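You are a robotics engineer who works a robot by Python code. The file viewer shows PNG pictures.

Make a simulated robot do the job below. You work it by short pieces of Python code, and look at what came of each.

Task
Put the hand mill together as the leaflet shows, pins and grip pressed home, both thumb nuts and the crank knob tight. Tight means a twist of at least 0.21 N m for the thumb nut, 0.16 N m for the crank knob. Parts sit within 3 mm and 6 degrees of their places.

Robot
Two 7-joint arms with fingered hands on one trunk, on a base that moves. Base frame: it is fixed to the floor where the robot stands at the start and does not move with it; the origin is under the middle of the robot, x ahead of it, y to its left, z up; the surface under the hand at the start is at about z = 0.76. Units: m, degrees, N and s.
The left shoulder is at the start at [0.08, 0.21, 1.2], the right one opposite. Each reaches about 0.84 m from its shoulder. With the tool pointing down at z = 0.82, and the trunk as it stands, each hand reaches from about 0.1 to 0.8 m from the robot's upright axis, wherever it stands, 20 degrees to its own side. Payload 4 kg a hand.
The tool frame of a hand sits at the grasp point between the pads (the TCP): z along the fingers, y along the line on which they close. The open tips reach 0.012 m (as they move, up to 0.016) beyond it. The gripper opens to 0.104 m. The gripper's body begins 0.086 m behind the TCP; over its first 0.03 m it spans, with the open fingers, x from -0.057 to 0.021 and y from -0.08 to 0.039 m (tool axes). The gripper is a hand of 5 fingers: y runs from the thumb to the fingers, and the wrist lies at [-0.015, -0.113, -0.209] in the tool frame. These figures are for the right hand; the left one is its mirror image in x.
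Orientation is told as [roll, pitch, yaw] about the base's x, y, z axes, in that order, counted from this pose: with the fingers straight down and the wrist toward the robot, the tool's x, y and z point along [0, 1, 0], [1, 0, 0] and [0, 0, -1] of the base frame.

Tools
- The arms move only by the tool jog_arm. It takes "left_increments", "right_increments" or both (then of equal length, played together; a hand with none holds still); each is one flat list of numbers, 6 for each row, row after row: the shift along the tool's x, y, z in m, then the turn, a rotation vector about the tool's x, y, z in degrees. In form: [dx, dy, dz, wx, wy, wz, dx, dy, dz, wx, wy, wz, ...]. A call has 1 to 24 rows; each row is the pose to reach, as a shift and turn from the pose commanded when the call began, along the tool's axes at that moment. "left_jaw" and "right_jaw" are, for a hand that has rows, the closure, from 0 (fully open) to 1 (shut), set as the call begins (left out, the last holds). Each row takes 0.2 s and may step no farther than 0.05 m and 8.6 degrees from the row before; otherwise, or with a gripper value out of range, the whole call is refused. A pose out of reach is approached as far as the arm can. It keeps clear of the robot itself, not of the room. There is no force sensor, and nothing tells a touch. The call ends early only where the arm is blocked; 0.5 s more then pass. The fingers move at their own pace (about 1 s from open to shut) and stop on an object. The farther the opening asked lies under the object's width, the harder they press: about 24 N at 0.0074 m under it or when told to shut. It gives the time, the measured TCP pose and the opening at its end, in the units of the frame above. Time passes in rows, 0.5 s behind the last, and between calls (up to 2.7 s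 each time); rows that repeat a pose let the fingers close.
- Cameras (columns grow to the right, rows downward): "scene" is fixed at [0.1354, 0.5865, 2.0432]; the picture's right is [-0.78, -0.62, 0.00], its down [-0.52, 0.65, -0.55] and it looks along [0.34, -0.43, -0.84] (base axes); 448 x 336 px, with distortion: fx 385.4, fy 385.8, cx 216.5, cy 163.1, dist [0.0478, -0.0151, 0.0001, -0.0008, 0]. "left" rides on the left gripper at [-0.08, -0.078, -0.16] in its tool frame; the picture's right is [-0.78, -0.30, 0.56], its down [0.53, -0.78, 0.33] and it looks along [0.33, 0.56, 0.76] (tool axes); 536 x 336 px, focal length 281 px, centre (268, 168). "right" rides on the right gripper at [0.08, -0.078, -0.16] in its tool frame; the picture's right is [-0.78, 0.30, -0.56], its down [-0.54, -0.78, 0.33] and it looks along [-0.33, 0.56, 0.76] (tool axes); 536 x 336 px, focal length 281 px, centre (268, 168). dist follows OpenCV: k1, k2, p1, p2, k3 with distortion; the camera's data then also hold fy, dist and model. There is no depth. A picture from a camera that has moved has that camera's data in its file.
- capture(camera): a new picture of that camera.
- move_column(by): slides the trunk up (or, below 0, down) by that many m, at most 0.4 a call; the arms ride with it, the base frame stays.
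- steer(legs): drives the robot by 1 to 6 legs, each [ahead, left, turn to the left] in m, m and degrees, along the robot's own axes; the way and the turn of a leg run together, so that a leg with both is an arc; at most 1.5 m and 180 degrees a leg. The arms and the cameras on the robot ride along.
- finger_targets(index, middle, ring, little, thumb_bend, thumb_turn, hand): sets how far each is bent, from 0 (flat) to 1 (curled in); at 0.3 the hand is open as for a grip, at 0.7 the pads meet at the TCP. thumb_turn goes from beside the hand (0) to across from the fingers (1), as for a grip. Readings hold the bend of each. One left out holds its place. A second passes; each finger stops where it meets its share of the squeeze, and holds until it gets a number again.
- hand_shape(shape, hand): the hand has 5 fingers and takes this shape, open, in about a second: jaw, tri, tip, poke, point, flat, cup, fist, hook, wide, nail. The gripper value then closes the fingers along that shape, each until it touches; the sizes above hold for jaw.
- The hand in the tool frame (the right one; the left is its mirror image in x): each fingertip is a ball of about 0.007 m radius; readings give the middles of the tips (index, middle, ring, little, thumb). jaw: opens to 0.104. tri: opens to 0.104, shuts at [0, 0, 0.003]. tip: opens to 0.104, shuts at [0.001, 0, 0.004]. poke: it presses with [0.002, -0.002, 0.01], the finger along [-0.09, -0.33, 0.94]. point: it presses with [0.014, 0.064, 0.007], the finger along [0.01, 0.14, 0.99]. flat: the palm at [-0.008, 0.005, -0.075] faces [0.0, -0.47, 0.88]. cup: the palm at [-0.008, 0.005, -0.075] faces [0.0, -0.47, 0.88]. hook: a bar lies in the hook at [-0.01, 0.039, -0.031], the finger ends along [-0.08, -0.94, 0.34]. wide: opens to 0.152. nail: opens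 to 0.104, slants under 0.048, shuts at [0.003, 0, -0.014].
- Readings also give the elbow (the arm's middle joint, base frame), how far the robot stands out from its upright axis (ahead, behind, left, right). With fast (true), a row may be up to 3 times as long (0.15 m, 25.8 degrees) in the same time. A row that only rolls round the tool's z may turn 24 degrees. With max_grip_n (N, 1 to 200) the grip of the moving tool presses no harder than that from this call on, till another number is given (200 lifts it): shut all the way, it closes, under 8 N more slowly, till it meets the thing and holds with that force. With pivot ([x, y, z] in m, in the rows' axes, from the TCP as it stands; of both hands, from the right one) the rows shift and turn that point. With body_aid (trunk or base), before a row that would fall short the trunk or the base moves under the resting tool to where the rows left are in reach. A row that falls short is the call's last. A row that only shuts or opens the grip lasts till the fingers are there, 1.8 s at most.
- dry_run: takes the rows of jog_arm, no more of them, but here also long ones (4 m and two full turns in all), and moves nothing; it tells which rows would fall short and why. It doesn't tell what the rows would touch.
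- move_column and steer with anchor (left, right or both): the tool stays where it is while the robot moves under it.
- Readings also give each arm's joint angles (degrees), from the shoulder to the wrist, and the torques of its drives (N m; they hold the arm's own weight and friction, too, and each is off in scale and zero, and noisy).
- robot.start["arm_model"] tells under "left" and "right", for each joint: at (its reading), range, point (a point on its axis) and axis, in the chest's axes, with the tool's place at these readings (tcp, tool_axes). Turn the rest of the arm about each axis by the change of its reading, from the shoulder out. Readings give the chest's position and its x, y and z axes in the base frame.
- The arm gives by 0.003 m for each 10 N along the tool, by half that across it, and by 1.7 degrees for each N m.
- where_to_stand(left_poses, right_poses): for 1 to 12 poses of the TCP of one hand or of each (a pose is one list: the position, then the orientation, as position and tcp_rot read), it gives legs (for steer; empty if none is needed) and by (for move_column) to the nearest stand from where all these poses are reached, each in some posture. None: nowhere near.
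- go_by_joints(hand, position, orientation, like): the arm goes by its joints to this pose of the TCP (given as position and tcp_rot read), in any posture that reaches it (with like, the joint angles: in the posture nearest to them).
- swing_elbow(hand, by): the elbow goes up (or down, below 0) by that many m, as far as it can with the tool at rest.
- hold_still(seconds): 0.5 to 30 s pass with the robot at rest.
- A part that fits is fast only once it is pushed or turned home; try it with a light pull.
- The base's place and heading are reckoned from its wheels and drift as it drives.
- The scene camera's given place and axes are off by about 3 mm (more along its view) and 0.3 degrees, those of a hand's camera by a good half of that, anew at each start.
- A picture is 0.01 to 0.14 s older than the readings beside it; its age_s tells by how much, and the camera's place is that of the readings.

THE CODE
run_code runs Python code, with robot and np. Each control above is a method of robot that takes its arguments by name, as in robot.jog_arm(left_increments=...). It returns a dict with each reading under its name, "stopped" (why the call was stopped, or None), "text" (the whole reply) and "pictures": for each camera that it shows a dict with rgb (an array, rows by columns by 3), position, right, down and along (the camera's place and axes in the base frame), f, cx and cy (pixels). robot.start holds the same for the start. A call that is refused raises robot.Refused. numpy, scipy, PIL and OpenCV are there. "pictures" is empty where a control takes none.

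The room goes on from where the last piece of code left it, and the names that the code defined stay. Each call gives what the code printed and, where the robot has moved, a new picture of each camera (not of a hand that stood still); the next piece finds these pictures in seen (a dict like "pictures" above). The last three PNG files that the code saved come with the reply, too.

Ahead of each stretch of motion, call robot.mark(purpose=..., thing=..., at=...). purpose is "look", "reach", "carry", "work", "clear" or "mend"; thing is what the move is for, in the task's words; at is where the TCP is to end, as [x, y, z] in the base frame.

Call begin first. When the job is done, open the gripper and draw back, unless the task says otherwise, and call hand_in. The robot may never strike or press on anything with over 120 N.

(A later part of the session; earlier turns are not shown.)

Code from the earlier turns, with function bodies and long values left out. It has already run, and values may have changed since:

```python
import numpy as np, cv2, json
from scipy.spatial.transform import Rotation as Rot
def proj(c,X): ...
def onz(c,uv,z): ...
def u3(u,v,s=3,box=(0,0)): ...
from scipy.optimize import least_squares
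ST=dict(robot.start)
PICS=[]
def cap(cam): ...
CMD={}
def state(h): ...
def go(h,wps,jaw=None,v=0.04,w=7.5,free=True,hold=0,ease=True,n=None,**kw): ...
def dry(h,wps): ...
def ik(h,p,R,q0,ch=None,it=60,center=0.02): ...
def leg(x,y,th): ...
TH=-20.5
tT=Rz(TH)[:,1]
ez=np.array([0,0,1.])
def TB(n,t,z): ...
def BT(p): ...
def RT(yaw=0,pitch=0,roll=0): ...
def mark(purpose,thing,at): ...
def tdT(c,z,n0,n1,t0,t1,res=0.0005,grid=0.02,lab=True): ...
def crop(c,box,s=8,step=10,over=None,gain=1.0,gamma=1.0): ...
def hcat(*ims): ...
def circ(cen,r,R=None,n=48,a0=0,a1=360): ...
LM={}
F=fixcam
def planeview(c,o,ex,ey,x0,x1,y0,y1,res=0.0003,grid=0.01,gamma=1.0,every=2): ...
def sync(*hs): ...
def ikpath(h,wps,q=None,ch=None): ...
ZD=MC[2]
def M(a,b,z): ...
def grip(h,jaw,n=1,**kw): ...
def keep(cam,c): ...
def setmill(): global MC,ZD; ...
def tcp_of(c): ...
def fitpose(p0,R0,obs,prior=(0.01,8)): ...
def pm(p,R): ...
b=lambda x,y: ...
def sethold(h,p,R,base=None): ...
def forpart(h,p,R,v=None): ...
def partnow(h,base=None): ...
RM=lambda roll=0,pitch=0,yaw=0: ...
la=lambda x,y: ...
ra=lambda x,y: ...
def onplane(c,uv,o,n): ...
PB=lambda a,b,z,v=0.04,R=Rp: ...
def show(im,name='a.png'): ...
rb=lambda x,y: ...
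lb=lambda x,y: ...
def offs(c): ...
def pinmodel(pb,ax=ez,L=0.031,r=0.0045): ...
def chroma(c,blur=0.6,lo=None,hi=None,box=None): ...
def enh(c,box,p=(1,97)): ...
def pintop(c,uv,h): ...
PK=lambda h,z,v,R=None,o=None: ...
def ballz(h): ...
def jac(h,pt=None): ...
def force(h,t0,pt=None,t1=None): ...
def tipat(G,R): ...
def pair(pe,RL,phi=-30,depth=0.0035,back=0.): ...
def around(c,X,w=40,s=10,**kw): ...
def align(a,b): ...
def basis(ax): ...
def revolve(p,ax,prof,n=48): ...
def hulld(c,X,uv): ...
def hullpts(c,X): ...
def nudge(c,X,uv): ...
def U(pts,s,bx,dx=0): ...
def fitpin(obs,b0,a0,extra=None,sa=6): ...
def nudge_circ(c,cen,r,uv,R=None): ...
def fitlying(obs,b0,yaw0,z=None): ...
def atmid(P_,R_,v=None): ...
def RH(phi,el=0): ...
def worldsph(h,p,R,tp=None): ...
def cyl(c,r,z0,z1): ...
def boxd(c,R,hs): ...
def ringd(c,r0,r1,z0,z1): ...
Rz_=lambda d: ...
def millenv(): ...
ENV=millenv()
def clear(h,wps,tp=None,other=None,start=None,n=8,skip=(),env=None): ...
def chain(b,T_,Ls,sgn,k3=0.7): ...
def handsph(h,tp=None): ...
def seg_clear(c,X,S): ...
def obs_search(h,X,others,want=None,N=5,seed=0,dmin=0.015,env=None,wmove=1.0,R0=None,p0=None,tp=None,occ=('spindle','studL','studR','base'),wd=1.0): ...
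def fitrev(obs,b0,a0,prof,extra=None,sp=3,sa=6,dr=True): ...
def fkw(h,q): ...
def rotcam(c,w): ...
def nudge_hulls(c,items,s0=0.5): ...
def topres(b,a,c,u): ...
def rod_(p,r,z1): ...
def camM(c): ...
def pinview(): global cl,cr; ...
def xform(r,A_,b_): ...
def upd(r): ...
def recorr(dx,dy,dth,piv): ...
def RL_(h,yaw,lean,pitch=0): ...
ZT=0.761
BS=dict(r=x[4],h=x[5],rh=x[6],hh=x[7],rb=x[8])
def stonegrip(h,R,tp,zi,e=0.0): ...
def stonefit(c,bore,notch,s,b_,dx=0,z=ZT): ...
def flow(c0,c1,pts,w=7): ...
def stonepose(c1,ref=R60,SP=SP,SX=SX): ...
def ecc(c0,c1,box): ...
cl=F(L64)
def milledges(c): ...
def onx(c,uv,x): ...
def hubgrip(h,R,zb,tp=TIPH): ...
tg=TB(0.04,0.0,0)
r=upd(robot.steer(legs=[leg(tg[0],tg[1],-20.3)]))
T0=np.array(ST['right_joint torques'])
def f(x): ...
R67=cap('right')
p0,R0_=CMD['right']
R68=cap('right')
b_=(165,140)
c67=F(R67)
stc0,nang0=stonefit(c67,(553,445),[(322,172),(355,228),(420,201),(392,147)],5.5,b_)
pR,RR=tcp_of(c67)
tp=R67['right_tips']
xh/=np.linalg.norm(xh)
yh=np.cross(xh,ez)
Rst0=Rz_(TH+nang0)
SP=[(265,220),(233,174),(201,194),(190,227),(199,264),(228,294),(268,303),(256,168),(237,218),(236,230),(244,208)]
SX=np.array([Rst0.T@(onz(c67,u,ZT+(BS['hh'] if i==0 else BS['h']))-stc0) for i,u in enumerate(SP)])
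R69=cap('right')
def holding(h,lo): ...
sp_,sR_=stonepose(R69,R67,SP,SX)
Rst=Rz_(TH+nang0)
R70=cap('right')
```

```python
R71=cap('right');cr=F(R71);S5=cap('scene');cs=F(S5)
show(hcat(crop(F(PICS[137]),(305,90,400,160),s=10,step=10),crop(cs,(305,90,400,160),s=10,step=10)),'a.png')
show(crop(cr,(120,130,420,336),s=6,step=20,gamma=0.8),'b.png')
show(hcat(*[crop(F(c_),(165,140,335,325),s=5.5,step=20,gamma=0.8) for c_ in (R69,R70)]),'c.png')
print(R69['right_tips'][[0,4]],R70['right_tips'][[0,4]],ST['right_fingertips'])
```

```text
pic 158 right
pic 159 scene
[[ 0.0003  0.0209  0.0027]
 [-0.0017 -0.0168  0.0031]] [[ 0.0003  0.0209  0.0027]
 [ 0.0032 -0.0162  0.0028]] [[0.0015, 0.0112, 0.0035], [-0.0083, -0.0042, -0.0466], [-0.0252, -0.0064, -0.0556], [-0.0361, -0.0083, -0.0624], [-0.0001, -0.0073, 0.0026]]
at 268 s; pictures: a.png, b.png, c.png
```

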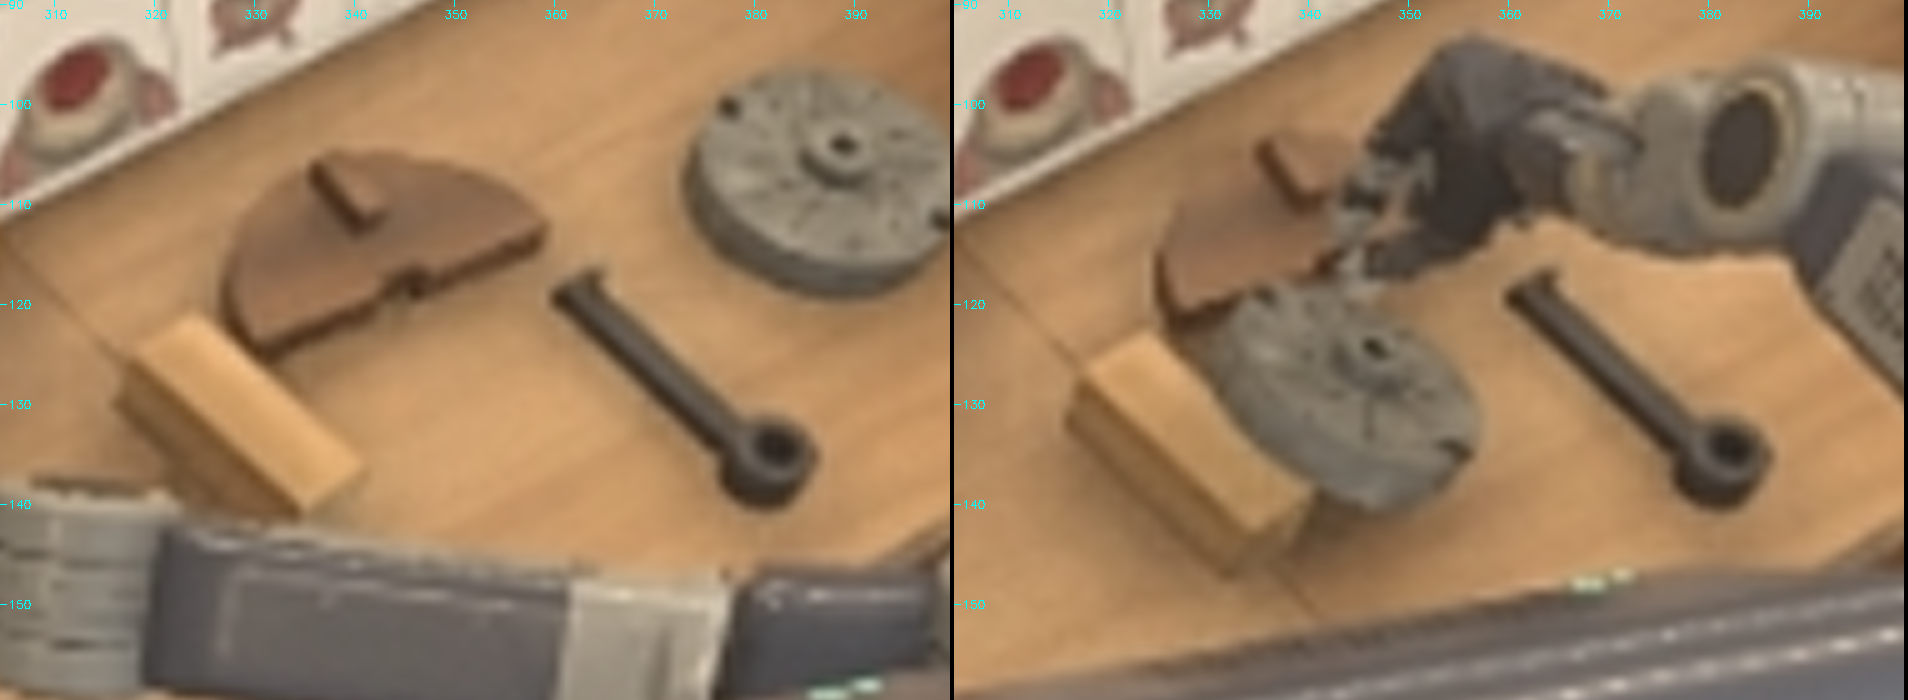

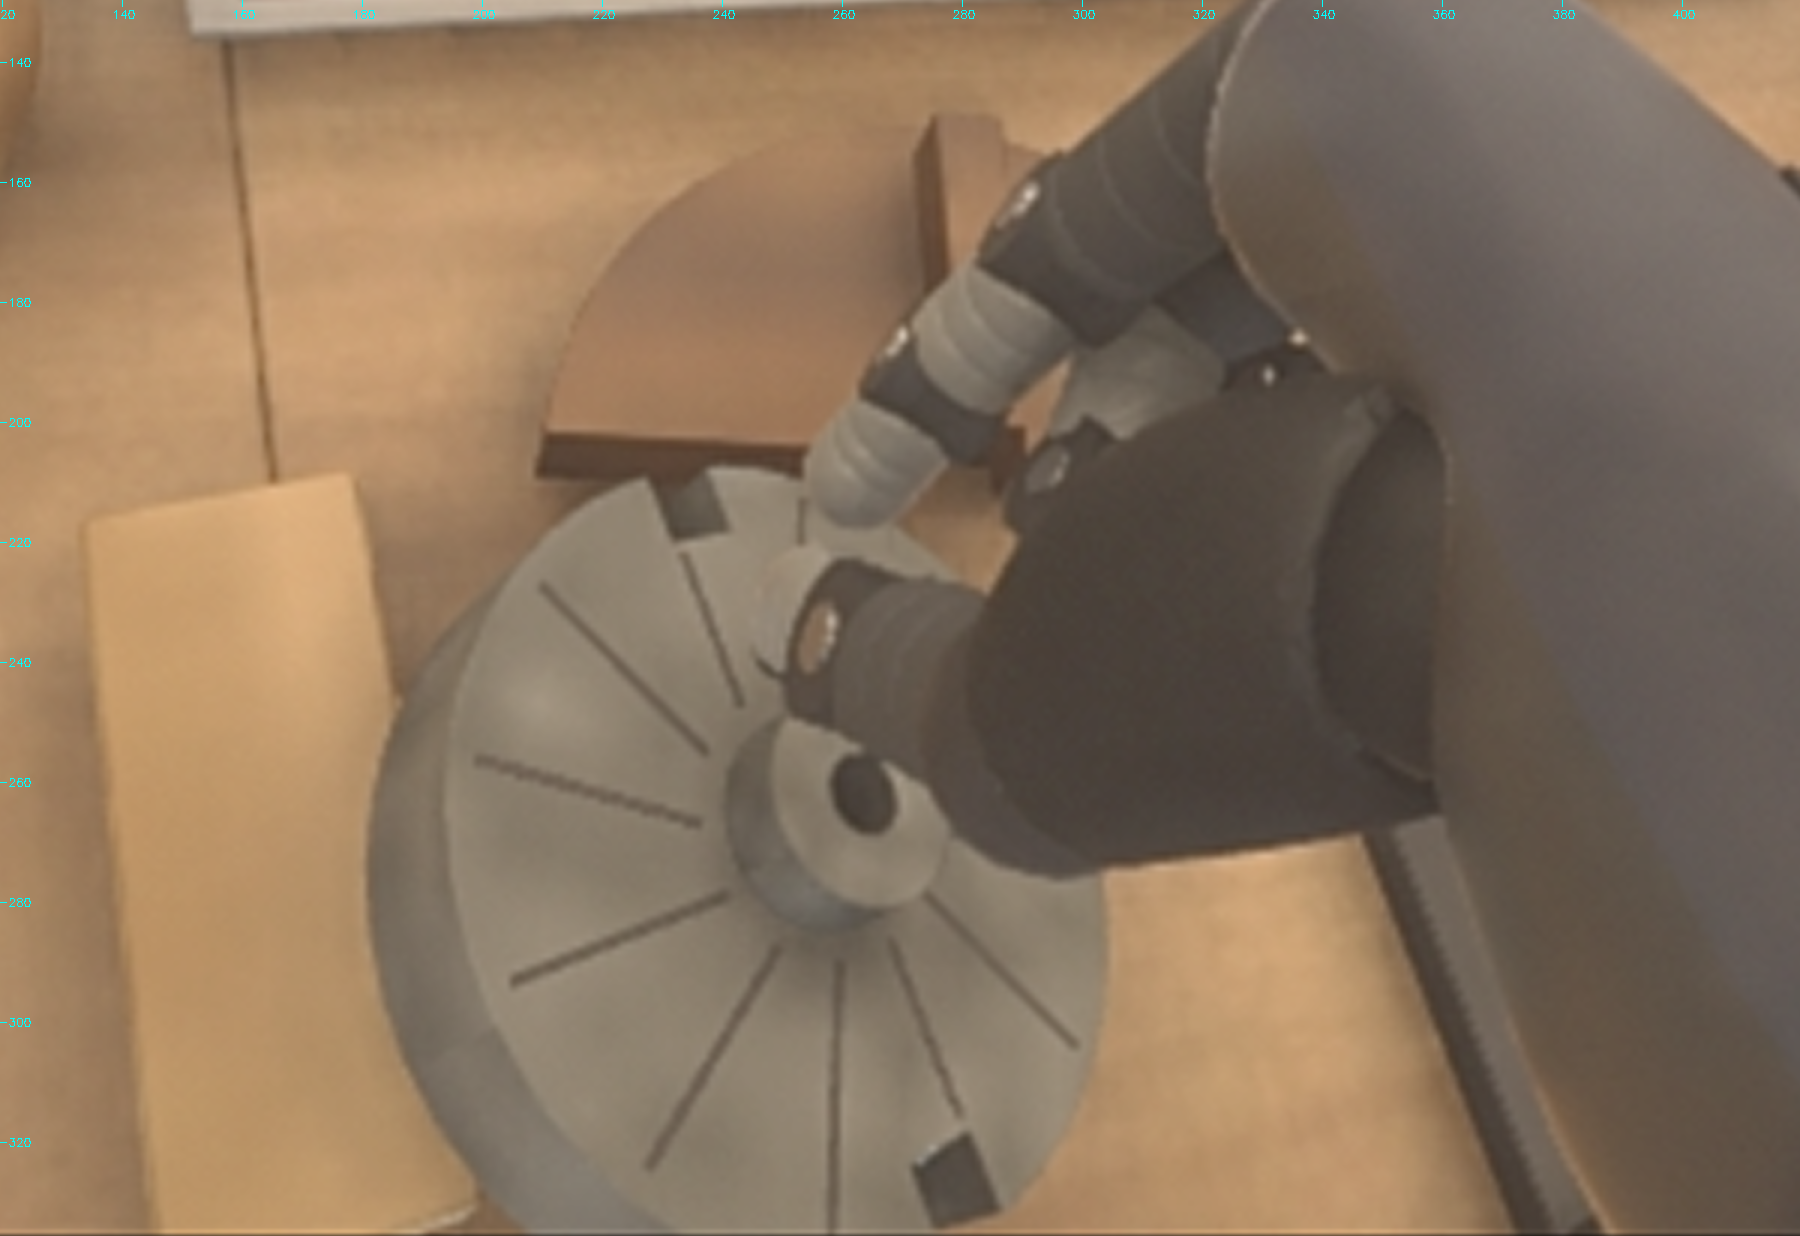

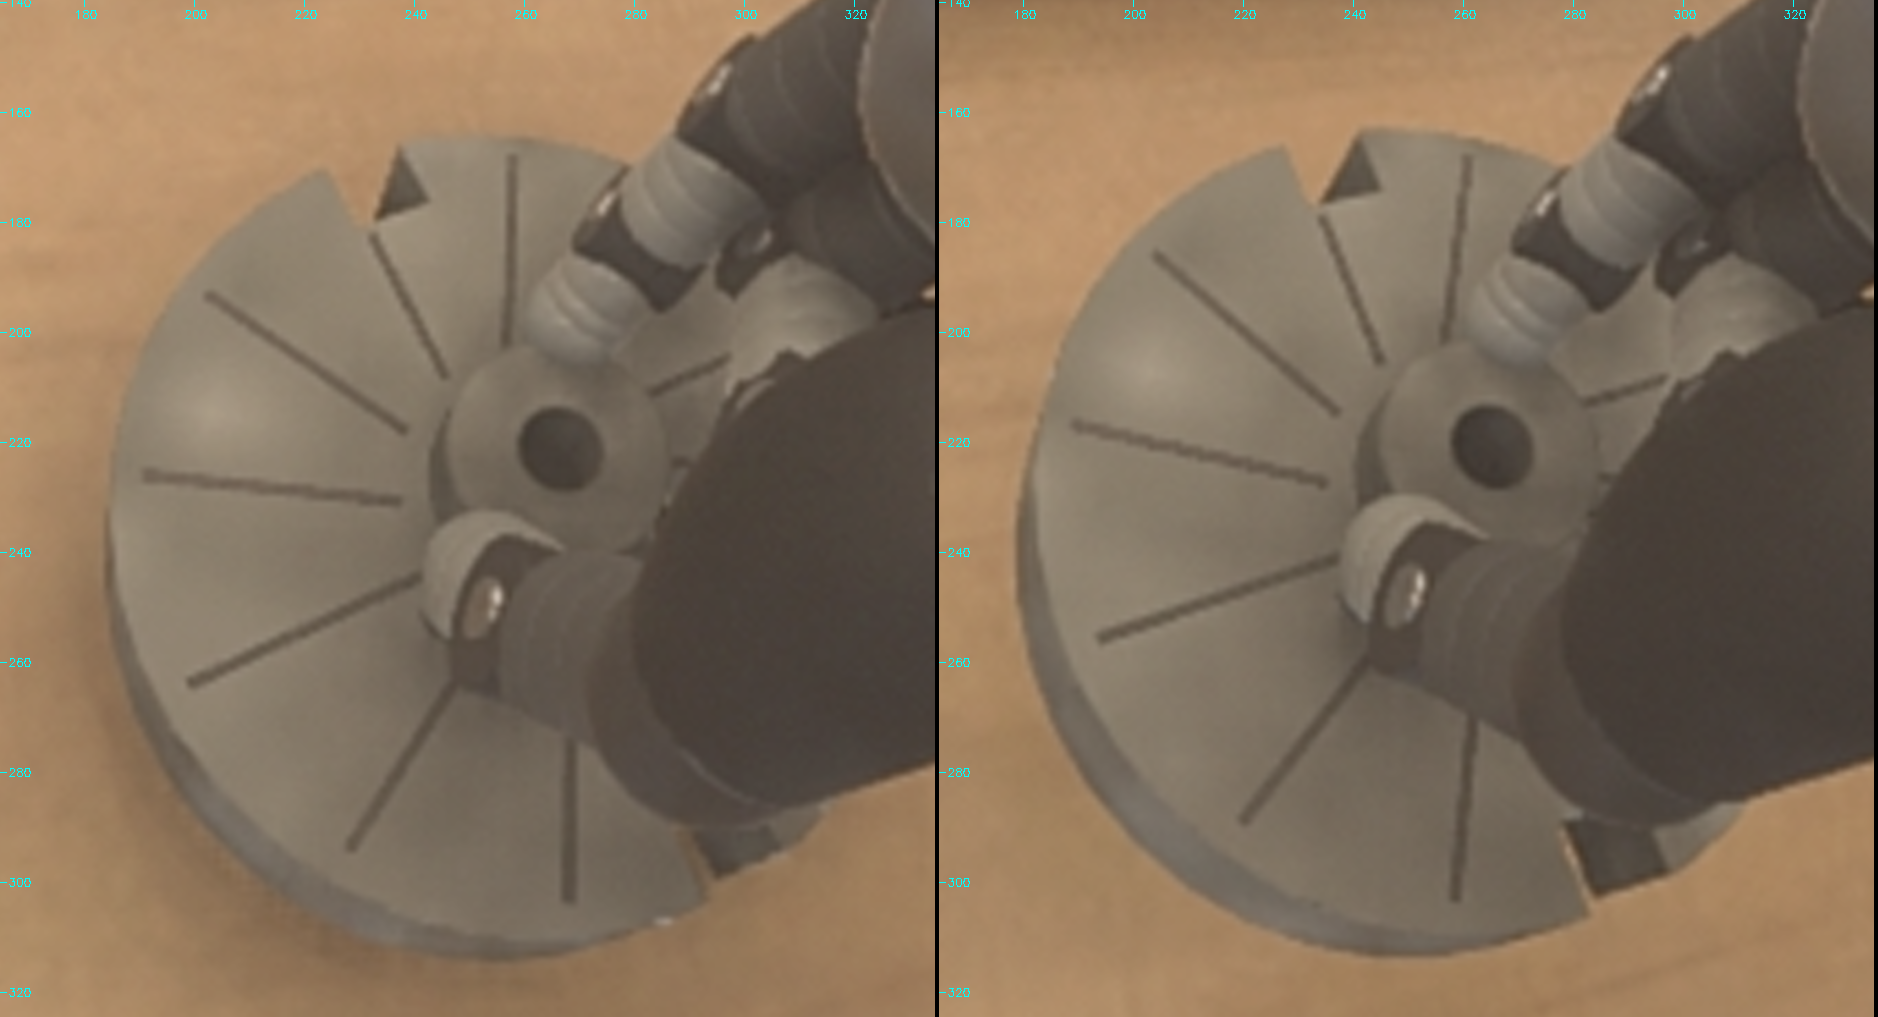

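```python
b_=(120,130);BS['rh']=0.014
def stoneobs(c,s,b_,rim=(),sil=(),bore=None,n1=(),n2=(),hub=(),dx=0):
    u=lambda p:U(p,s,b_,dx) if len(p) else None
    return dict(c=c,rim=u(rim),sil=u(sil),bore=None if bore is None else u([bore])[0],n1=u(n1),n2=u(n2),hub=u(hub))
NC=np.array([[0.0543,0.0058],[0.0434,0.0058],[0.0434,-0.0058],[0.0543,-0.0058]])
def fitstone(obs,p0,R0,S=BS,sp=10,sr=15,extra=None):
    def mk(x): return p0+x[:3]*1e-3,Rot.from_rotvec(np.radians(x[3:])).as_matrix()@R0
    def f(x):
        p,R=mk(x);o=[x[:3]/sp,x[3:]/sr];up=R[:,2]
        for ob in obs:
            c=ob['c']
            if ob['rim'] is not None: o.append(hulld(c,circ(p+S['h']*up,S['r'],R)[:-1],ob['rim'])/0.5)
            if ob['sil'] is not None: o.append(hulld(c,revolve(p,up,[(S['r'],0),(S['r'],S['h'])]),ob['sil'])/0.5)
            if ob['hub'] is not None: o.append(hulld(c,circ(p+S['hh']*up,S['rh'],R)[:-1],ob['hub'])/0.7)
            if ob['bore'] is not None: o.append((proj(c,p+S['hh']*up).ravel()-ob['bore'])/0.3)
            for k,sg in (('n1',1),('n2',-1)):
                if ob[k] is not None: o.append((proj(c,p+np.c_[NC*sg,np.full(4,S['h'])]@R.T)-ob[k]).ravel()/0.6)
        if extra: o.append(np.ravel(extra(p,R)))
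        return np.concatenate(o)
    s=least_squares(f,np.zeros(6),method='lm');p,R=mk(s.x)
    print('rms',np.sqrt((s.fun**2).mean()).round(2),'max',np.abs(s.fun).max().round(1),'sd',np.sqrt(np.diag(np.linalg.inv(s.jac.T@s.jac))).round(2),'| T',BT(p).round(4),'lean',np.degrees(np.arcsin(BT(R[:,2])[:2])).round(1),'heading',np.degrees(np.arctan2(*BT(R[:,0])[[1,0]])).round(1))
    return p,R
def stonewire(p,R,S=BS): return [circ(p+S['h']*R[:,2],S['r'],R),circ(p,S['r'],R),circ(p+S['hh']*R[:,2],S['rh'],R),circ(p+S['hh']*R[:,2],S['rb'],R)]+([p+np.c_[NC*sg,np.full(4,S['h'])]@R.T for sg in (1,-1)] if S is BS else [])
ob=stoneobs(cr,6,b_,rim=[(445,820),(460,680),(520,570),(600,500),(790,475),(905,540),(1105,880),(1108,980),(1080,1090),(470,960),(520,1070),(600,1180),(670,1230)],sil=[(365,870),(395,710),(380,1000),(440,1130),(520,1225)],bore=(863,795),
   n1=[(645,478),(675,541),(730,531),(705,470)],n2=[(1000,1210),(968,1132),(913,1165),(935,1228)])
pS,RS=fitstone([ob],TB(0.5,-0.36,0.775),align(ez,ez-0.3*tT)@Rz_(TH+5))
print('lowest edge z',(circ(pS,BS['r'],RS)[:,2]).min())
show(hcat(crop(cr,(150,170,330,336),s=5.5,step=20,gamma=0.8,over=stonewire(pS,RS)),crop(cs,(315,105,375,150),s=16,over=stonewire(pS,RS))),'a.png')
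TRI7=np.array([[0.0085,0.0405,0.005],[-0.009,0.0395,0.0045],[-0.0255,-0.007,-0.0558],[-0.0363,-0.008,-0.061],[0.0,-0.041,0.003]])
def grip7(h,psi,lean,zt,zf,rt,rf,tp=TRI7):
    """thumb behind the hub, two fingers on the rim; pose in a level frame at the stone's bottom centre"""
    tp=np.array(tp)*([1,1,1] if h=='right' else [-1,1,1]);pit=np.degrees(np.arctan2(zt-zf,rt+rf))
    for _ in range(4):
        R=RL_(h,psi,lean,pit);d=R@((tp[0]+tp[1])/2-tp[4]);pit+=np.degrees(np.arctan2(zt-zf,rt+rf)-np.arctan2(-d[2],np.hypot(d[0],d[1])))
    u=d*[1,1,0];u/=np.linalg.norm(u);o=-rt*u+zt*ez-R@tp[4];w=np.cross(ez,u)
    print('pitch',round(pit,1),[[round((o+R@tp[i])@e*1000,1) for e in (u,w,ez)] for i in (0,1,4)]);return o,R,tp
for lean in (22,26,30):
    o,R_,tp=grip7('right',-55,lean,0.0325,0.0153,0.0198,0.0598)
    clear('right',[(M(0,0,ZD)+o,R_)],start=(M(0,0,1.05)+o,R_),tp=tp,n=60)
```

```text
rms 1.33 max 6.4 sd [0.17 0.25 0.51 0.36 0.43 0.27] | T [ 0.5058 -0.3471  0.7786] lean [  0.9 -21.4] heading 10.3
lowest edge z 0.7586394594535361
pitch 11.0 [[np.float64(60.5), np.float64(8.2), np.float64(18.3)], [np.float64(58.3), np.float64(-8.2), np.float64(12.5)], [np.float64(-19.8), np.float64(0.0), np.float64(32.5)]]
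right {'studR': (4, np.float64(0.92), 4), 'spindle': (4, np.float64(0.78), 45), 'base': (5, np.float64(1.0), 27), 'ring': (12, np.float64(1.0), 27), 'pinN': (30, np.float64(1.0), 50)}
pitch 11.0 [[np.float64(60.6), np.float64(8.0), np.float64(18.8)], [np.float64(58.2), np.float64(-8.0), np.float64(11.9)], [np.float64(-19.8), np.float64(-0.0), np.float64(32.5)]]
right {'studR': (4, np.float64(0.98), 4), 'base': (5, np.float64(1.0), 27), 'spindle': (6, np.float64(0.33), 51), 'ring': (12, np.float64(1.0), 27), 'pinN': (29, np.float64(1.0), 50)}
pitch 11.0 [[np.float64(60.7), np.float64(7.7), np.float64(19.4)], [np.float64(58.0), np.float64(-7.7), np.float64(11.4)], [np.float64(-19.8), np.float64(-0.0), np.float64(32.5)]]
right {'base': (4, np.float64(1.0), 27), 'studR': (4, np.float64(0.88), 4), 'spindle': (6, np.float64(0.2), 51), 'ring': (11, np.float64(1.0), 26), 'pinN': (28, np.float64(1.0), 50)}
at 268 s; pictures: a.png
```

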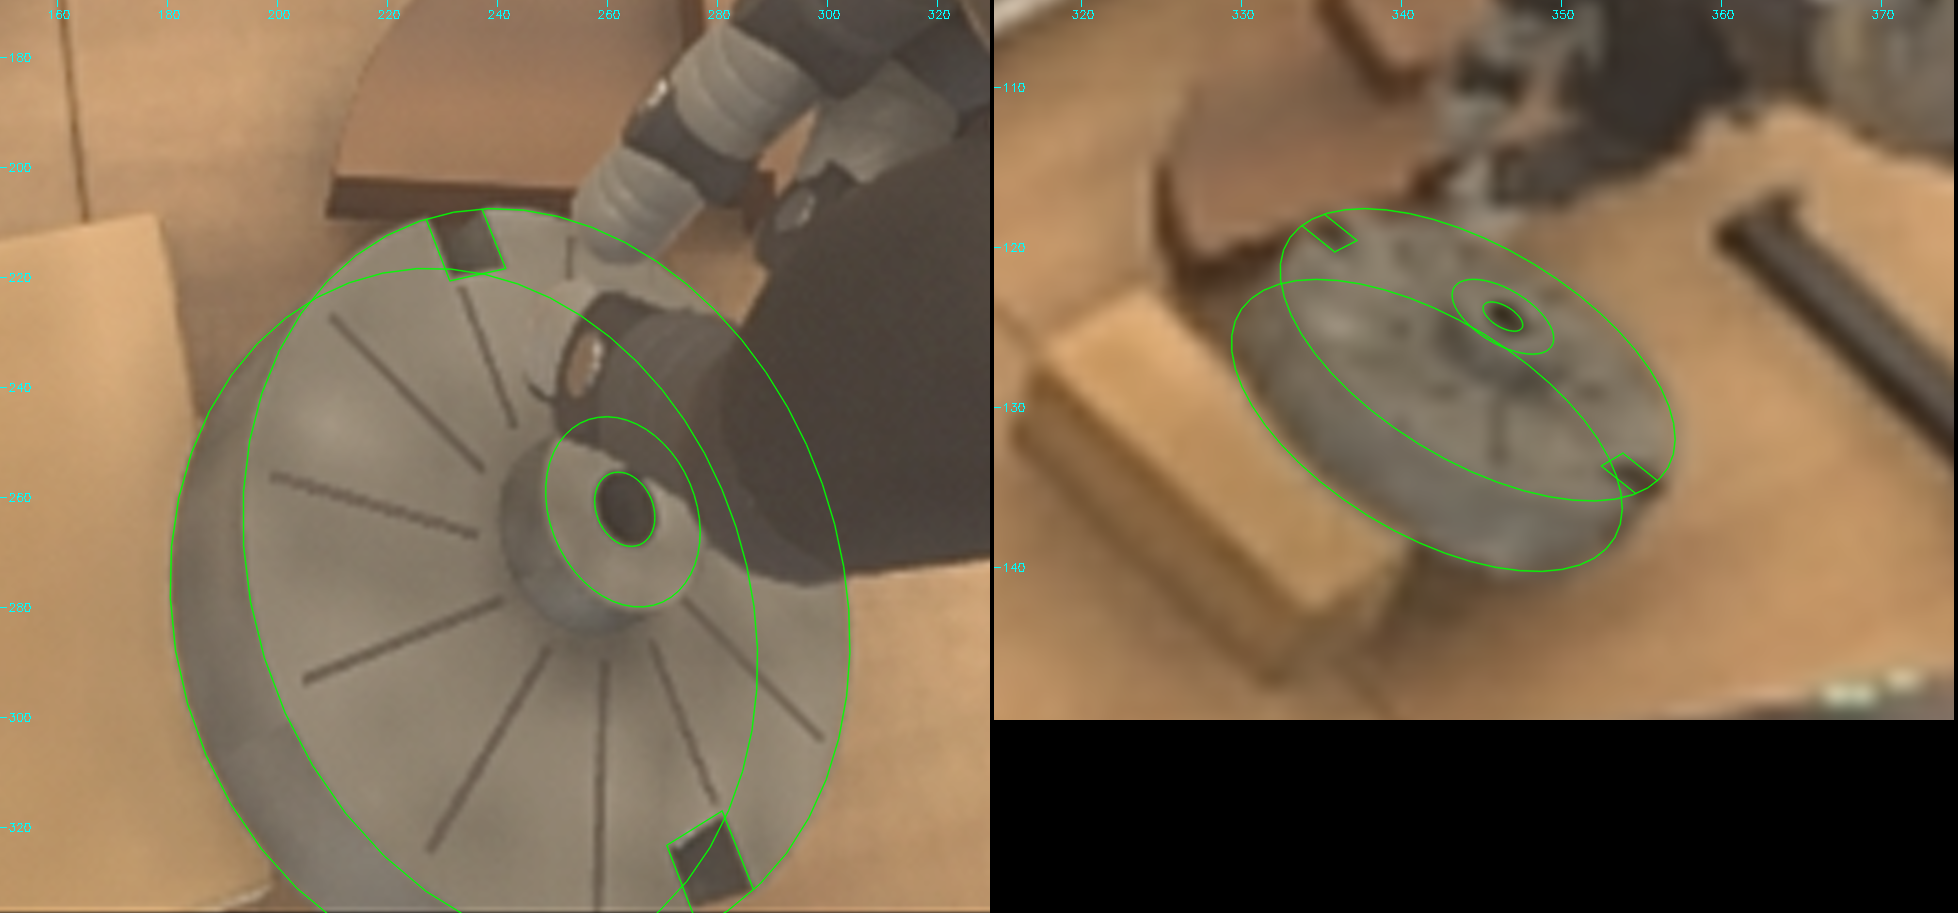

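```python
import inspect
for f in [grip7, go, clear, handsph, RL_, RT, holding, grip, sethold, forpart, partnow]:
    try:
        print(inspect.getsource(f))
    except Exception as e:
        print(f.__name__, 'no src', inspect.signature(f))
print(TRI7)
print(BS)
print(BT(pS), RS)
print(state() if callable(state) else state)
```

```text
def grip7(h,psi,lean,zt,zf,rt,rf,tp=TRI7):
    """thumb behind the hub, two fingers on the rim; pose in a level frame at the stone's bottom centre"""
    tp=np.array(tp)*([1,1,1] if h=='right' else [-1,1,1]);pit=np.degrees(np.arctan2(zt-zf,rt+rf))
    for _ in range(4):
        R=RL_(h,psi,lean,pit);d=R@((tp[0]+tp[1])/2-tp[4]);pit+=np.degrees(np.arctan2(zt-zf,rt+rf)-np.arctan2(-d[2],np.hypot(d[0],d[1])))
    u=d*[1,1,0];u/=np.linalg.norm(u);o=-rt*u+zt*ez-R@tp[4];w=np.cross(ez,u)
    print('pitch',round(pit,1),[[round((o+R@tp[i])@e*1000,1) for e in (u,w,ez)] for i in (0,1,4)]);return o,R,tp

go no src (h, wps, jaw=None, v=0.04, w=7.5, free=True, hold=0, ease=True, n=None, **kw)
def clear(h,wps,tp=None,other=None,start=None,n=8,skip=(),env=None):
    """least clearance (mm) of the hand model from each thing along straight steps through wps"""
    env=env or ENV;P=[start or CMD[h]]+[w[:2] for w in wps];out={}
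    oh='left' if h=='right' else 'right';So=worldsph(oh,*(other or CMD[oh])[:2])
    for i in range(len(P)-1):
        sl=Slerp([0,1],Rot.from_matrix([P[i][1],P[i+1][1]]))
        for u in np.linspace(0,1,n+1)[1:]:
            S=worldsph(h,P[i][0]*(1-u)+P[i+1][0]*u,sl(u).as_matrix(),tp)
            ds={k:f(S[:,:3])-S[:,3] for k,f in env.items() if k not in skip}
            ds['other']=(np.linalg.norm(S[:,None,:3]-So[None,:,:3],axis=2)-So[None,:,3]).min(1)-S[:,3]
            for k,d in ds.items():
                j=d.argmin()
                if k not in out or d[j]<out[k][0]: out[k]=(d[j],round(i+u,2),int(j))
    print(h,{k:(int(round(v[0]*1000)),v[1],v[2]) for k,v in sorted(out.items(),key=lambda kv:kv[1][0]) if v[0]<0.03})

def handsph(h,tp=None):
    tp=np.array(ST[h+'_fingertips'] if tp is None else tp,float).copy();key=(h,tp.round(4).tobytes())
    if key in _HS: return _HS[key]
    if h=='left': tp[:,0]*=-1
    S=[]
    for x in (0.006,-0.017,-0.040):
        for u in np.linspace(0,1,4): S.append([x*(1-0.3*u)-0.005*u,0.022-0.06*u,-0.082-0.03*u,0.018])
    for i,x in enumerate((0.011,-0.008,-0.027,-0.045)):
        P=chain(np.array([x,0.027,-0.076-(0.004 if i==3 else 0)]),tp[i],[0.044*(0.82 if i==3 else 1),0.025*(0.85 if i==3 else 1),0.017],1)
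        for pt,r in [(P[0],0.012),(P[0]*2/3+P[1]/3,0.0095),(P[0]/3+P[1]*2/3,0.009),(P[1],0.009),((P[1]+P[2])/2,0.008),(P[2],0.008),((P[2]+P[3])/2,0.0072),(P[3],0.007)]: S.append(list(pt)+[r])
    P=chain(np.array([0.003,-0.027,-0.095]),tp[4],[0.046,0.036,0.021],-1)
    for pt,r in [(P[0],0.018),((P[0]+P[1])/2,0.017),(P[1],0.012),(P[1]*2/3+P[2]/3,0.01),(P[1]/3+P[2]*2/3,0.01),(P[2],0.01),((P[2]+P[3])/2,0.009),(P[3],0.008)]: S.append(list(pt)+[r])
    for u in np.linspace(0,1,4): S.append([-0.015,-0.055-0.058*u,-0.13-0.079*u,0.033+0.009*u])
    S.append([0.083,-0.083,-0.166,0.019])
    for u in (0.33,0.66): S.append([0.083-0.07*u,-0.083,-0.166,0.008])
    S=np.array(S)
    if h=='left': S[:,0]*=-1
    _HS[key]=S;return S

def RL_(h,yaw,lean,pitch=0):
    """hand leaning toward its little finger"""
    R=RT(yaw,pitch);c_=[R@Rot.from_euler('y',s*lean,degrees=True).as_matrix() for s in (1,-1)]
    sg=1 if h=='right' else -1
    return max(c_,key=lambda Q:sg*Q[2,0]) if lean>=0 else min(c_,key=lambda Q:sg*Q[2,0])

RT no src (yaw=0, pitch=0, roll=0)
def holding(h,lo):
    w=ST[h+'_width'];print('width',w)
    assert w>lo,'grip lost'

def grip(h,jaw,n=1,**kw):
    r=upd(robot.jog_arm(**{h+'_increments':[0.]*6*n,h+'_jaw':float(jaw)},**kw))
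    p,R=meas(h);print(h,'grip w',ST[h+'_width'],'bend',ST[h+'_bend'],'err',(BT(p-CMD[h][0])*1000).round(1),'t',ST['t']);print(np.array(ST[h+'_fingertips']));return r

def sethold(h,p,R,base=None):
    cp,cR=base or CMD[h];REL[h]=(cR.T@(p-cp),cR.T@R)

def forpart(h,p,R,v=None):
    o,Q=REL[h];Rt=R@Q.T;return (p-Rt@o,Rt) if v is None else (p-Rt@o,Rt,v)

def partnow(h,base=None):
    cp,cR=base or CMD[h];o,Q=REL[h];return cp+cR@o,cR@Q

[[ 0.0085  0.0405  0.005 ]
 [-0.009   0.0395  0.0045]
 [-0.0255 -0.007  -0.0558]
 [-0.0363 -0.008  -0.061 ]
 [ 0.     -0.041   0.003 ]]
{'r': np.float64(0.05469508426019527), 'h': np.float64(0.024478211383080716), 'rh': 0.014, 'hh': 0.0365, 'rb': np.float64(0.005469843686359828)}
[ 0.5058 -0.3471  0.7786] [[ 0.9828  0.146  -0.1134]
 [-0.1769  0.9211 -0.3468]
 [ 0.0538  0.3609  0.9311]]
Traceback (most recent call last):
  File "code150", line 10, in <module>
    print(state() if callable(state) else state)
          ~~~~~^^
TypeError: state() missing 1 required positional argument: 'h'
at 268 s; pictures: none, as the robot has not moved
```

```python
cs=cap('scene');cr=cap('right');cl=cap('left')
print(type(cs), cs.keys() if hasattr(cs,'keys') else dir(cs))
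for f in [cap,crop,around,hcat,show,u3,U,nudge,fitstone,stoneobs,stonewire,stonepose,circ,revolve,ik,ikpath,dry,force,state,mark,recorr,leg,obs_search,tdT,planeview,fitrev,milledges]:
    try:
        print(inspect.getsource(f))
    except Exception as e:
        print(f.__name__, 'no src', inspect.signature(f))
print(list(ENV.keys()))
```

```text
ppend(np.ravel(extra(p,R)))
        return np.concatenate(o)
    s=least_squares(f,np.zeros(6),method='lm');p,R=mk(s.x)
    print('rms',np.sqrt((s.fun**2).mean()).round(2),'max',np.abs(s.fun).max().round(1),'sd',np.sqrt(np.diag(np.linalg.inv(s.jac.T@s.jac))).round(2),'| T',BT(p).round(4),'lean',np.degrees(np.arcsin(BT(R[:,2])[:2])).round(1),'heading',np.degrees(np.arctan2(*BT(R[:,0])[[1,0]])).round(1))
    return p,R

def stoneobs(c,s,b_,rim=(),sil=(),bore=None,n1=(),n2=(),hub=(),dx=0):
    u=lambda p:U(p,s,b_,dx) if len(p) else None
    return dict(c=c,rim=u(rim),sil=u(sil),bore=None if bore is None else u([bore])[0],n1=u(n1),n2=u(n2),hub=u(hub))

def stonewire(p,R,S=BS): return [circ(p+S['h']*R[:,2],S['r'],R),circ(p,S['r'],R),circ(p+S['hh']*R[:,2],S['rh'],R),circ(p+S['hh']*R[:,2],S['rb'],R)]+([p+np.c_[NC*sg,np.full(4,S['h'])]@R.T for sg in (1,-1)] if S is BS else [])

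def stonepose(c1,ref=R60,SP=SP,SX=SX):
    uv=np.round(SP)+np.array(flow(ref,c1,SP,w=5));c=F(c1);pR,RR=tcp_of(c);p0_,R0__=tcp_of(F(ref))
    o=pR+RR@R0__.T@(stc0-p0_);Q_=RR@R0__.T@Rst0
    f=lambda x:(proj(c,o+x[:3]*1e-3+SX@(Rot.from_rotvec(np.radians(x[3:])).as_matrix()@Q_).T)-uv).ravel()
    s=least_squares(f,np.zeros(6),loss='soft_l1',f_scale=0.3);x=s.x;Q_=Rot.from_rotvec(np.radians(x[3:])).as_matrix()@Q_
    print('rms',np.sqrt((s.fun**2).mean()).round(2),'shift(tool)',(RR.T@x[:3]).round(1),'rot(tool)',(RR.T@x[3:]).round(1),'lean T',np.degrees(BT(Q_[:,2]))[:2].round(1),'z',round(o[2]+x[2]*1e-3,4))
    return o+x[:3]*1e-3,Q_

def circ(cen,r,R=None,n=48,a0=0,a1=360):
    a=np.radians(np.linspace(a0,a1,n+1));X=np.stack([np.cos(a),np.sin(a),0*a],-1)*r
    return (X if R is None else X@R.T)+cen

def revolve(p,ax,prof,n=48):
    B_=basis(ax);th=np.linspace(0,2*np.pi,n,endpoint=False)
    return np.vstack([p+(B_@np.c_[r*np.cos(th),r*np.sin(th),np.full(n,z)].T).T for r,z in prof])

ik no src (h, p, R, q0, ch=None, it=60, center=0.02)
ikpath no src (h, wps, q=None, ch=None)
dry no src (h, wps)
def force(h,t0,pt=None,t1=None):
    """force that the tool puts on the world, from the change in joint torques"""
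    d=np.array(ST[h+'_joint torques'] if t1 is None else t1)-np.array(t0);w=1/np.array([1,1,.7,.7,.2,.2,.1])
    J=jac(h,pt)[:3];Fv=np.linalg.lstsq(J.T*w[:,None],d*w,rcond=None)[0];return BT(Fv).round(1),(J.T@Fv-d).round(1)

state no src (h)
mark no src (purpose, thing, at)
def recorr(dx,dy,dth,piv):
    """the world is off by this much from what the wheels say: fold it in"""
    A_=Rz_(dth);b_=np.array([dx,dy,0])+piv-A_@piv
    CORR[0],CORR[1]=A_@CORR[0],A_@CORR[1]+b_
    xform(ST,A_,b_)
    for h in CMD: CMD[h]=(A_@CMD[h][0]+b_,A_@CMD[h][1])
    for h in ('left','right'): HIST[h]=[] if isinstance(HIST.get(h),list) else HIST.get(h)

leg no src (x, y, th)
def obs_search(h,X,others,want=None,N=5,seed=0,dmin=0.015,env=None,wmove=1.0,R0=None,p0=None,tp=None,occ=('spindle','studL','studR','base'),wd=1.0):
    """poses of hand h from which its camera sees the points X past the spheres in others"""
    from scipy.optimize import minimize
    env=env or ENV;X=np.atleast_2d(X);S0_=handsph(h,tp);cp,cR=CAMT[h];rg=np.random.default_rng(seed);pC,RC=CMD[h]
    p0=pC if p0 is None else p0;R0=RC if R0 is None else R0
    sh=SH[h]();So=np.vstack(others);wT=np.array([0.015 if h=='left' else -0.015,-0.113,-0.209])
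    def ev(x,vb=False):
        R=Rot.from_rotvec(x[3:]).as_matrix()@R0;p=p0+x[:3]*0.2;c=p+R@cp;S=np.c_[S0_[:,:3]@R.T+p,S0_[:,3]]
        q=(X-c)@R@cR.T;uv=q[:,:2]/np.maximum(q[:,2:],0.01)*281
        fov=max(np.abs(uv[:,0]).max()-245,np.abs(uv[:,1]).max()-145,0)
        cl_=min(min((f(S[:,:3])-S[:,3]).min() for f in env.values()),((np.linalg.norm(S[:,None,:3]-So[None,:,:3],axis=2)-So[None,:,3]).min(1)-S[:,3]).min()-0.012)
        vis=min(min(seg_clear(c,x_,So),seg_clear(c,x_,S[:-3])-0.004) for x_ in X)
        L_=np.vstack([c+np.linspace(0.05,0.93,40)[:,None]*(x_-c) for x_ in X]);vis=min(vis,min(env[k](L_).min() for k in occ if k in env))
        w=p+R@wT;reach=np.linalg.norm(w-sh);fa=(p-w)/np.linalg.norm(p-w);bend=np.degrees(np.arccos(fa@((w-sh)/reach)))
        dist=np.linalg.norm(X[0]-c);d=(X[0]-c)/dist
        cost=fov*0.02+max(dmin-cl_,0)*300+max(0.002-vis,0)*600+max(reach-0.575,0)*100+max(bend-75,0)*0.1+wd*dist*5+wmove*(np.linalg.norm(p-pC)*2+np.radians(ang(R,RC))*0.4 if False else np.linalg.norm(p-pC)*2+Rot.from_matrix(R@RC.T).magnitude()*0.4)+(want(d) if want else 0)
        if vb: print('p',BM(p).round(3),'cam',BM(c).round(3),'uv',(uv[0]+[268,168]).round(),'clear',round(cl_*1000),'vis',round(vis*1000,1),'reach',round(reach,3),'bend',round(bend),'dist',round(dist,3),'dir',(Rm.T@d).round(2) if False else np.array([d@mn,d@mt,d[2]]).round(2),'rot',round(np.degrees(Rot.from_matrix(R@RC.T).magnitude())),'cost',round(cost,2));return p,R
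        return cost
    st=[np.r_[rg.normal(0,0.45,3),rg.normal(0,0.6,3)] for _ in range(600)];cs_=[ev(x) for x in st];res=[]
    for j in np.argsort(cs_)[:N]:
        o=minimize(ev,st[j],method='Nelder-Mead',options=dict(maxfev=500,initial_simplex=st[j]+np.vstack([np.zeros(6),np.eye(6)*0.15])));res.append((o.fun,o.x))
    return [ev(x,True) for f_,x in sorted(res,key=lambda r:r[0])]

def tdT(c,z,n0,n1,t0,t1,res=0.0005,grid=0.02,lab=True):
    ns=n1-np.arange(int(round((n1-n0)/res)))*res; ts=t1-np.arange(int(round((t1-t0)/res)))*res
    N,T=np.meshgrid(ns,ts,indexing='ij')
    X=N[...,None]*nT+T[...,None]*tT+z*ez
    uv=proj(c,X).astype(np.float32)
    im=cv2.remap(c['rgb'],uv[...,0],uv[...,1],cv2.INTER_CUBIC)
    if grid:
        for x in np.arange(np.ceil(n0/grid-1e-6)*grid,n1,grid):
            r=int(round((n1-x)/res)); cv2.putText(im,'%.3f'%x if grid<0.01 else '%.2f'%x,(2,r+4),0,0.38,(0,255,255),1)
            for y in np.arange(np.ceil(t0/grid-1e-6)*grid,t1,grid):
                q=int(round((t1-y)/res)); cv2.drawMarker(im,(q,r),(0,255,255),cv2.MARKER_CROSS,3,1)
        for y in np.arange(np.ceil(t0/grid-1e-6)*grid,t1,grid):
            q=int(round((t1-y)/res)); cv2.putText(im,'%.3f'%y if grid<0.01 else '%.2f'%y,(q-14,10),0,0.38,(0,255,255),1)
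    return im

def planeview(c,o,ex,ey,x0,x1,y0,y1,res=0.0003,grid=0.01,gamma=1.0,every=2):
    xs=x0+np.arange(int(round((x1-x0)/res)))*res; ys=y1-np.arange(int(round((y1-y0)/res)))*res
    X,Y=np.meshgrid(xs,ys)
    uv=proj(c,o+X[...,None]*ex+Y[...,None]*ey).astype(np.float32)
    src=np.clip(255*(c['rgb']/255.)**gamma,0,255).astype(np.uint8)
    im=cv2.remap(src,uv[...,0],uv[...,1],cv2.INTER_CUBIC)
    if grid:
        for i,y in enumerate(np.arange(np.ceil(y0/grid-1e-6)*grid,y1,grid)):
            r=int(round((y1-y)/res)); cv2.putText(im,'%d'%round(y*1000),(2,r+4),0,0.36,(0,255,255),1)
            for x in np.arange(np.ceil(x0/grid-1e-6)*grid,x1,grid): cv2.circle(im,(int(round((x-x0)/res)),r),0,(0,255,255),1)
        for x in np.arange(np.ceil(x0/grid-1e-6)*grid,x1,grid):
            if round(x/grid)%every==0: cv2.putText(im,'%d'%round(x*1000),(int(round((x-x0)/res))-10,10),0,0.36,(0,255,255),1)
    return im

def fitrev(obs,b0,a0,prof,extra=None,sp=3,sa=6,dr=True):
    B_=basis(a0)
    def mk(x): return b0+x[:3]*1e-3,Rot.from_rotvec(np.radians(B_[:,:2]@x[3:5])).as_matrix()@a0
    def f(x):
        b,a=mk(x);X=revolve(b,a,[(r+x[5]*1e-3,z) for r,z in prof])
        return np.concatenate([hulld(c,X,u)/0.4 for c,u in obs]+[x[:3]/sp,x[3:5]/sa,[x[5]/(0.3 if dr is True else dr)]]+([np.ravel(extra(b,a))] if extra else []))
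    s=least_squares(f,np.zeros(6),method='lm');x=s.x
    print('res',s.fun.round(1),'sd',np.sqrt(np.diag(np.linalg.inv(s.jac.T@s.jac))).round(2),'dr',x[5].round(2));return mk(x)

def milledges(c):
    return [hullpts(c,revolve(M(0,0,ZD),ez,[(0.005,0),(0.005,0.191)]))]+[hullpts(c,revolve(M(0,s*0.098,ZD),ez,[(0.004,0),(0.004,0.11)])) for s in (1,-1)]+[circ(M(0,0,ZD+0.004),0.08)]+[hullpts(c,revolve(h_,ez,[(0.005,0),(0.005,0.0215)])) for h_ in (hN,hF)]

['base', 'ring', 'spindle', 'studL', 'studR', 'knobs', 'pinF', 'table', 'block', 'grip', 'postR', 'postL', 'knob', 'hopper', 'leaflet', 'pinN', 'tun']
at 268 s; pictures: none, as the robot has not moved
```

```python
show(crop(F(cs),(0,0,448,336),s=4,step=20),'a.png')
show(crop(F(cr),(0,0,536,336),s=3,step=20,over=stonewire(pS,RS)),'b.png')
show(crop(F(cl),(0,0,536,336),s=3,step=20,over=milledges(F(cl))),'c.png')
state('right');state('left')
```

```text
right t 268.3 pos [ 0.3689 -0.5123  0.8638] rpy [19.8, -1.9, np.float64(-53.1)] w 0.004 q [89.3, 78.4, -105.1, 65.3, 102.6, -30.4, 5.6] bend [0.66, 0.93, 0.95, 0.96, 0.71, 1.0]
left t 268.3 pos [0.6107 0.2832 0.9478] rpy [0.1, -45.0, np.float64(-46.3)] w 0.0 q [48.9, -9.4, -4.0, 116.7, 75.6, -74.2, -69.5] bend [0.71, 0.93, 0.95, 0.96, 1.0, 1.0]
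at 268 s; pictures: a.png, b.png, c.png
```

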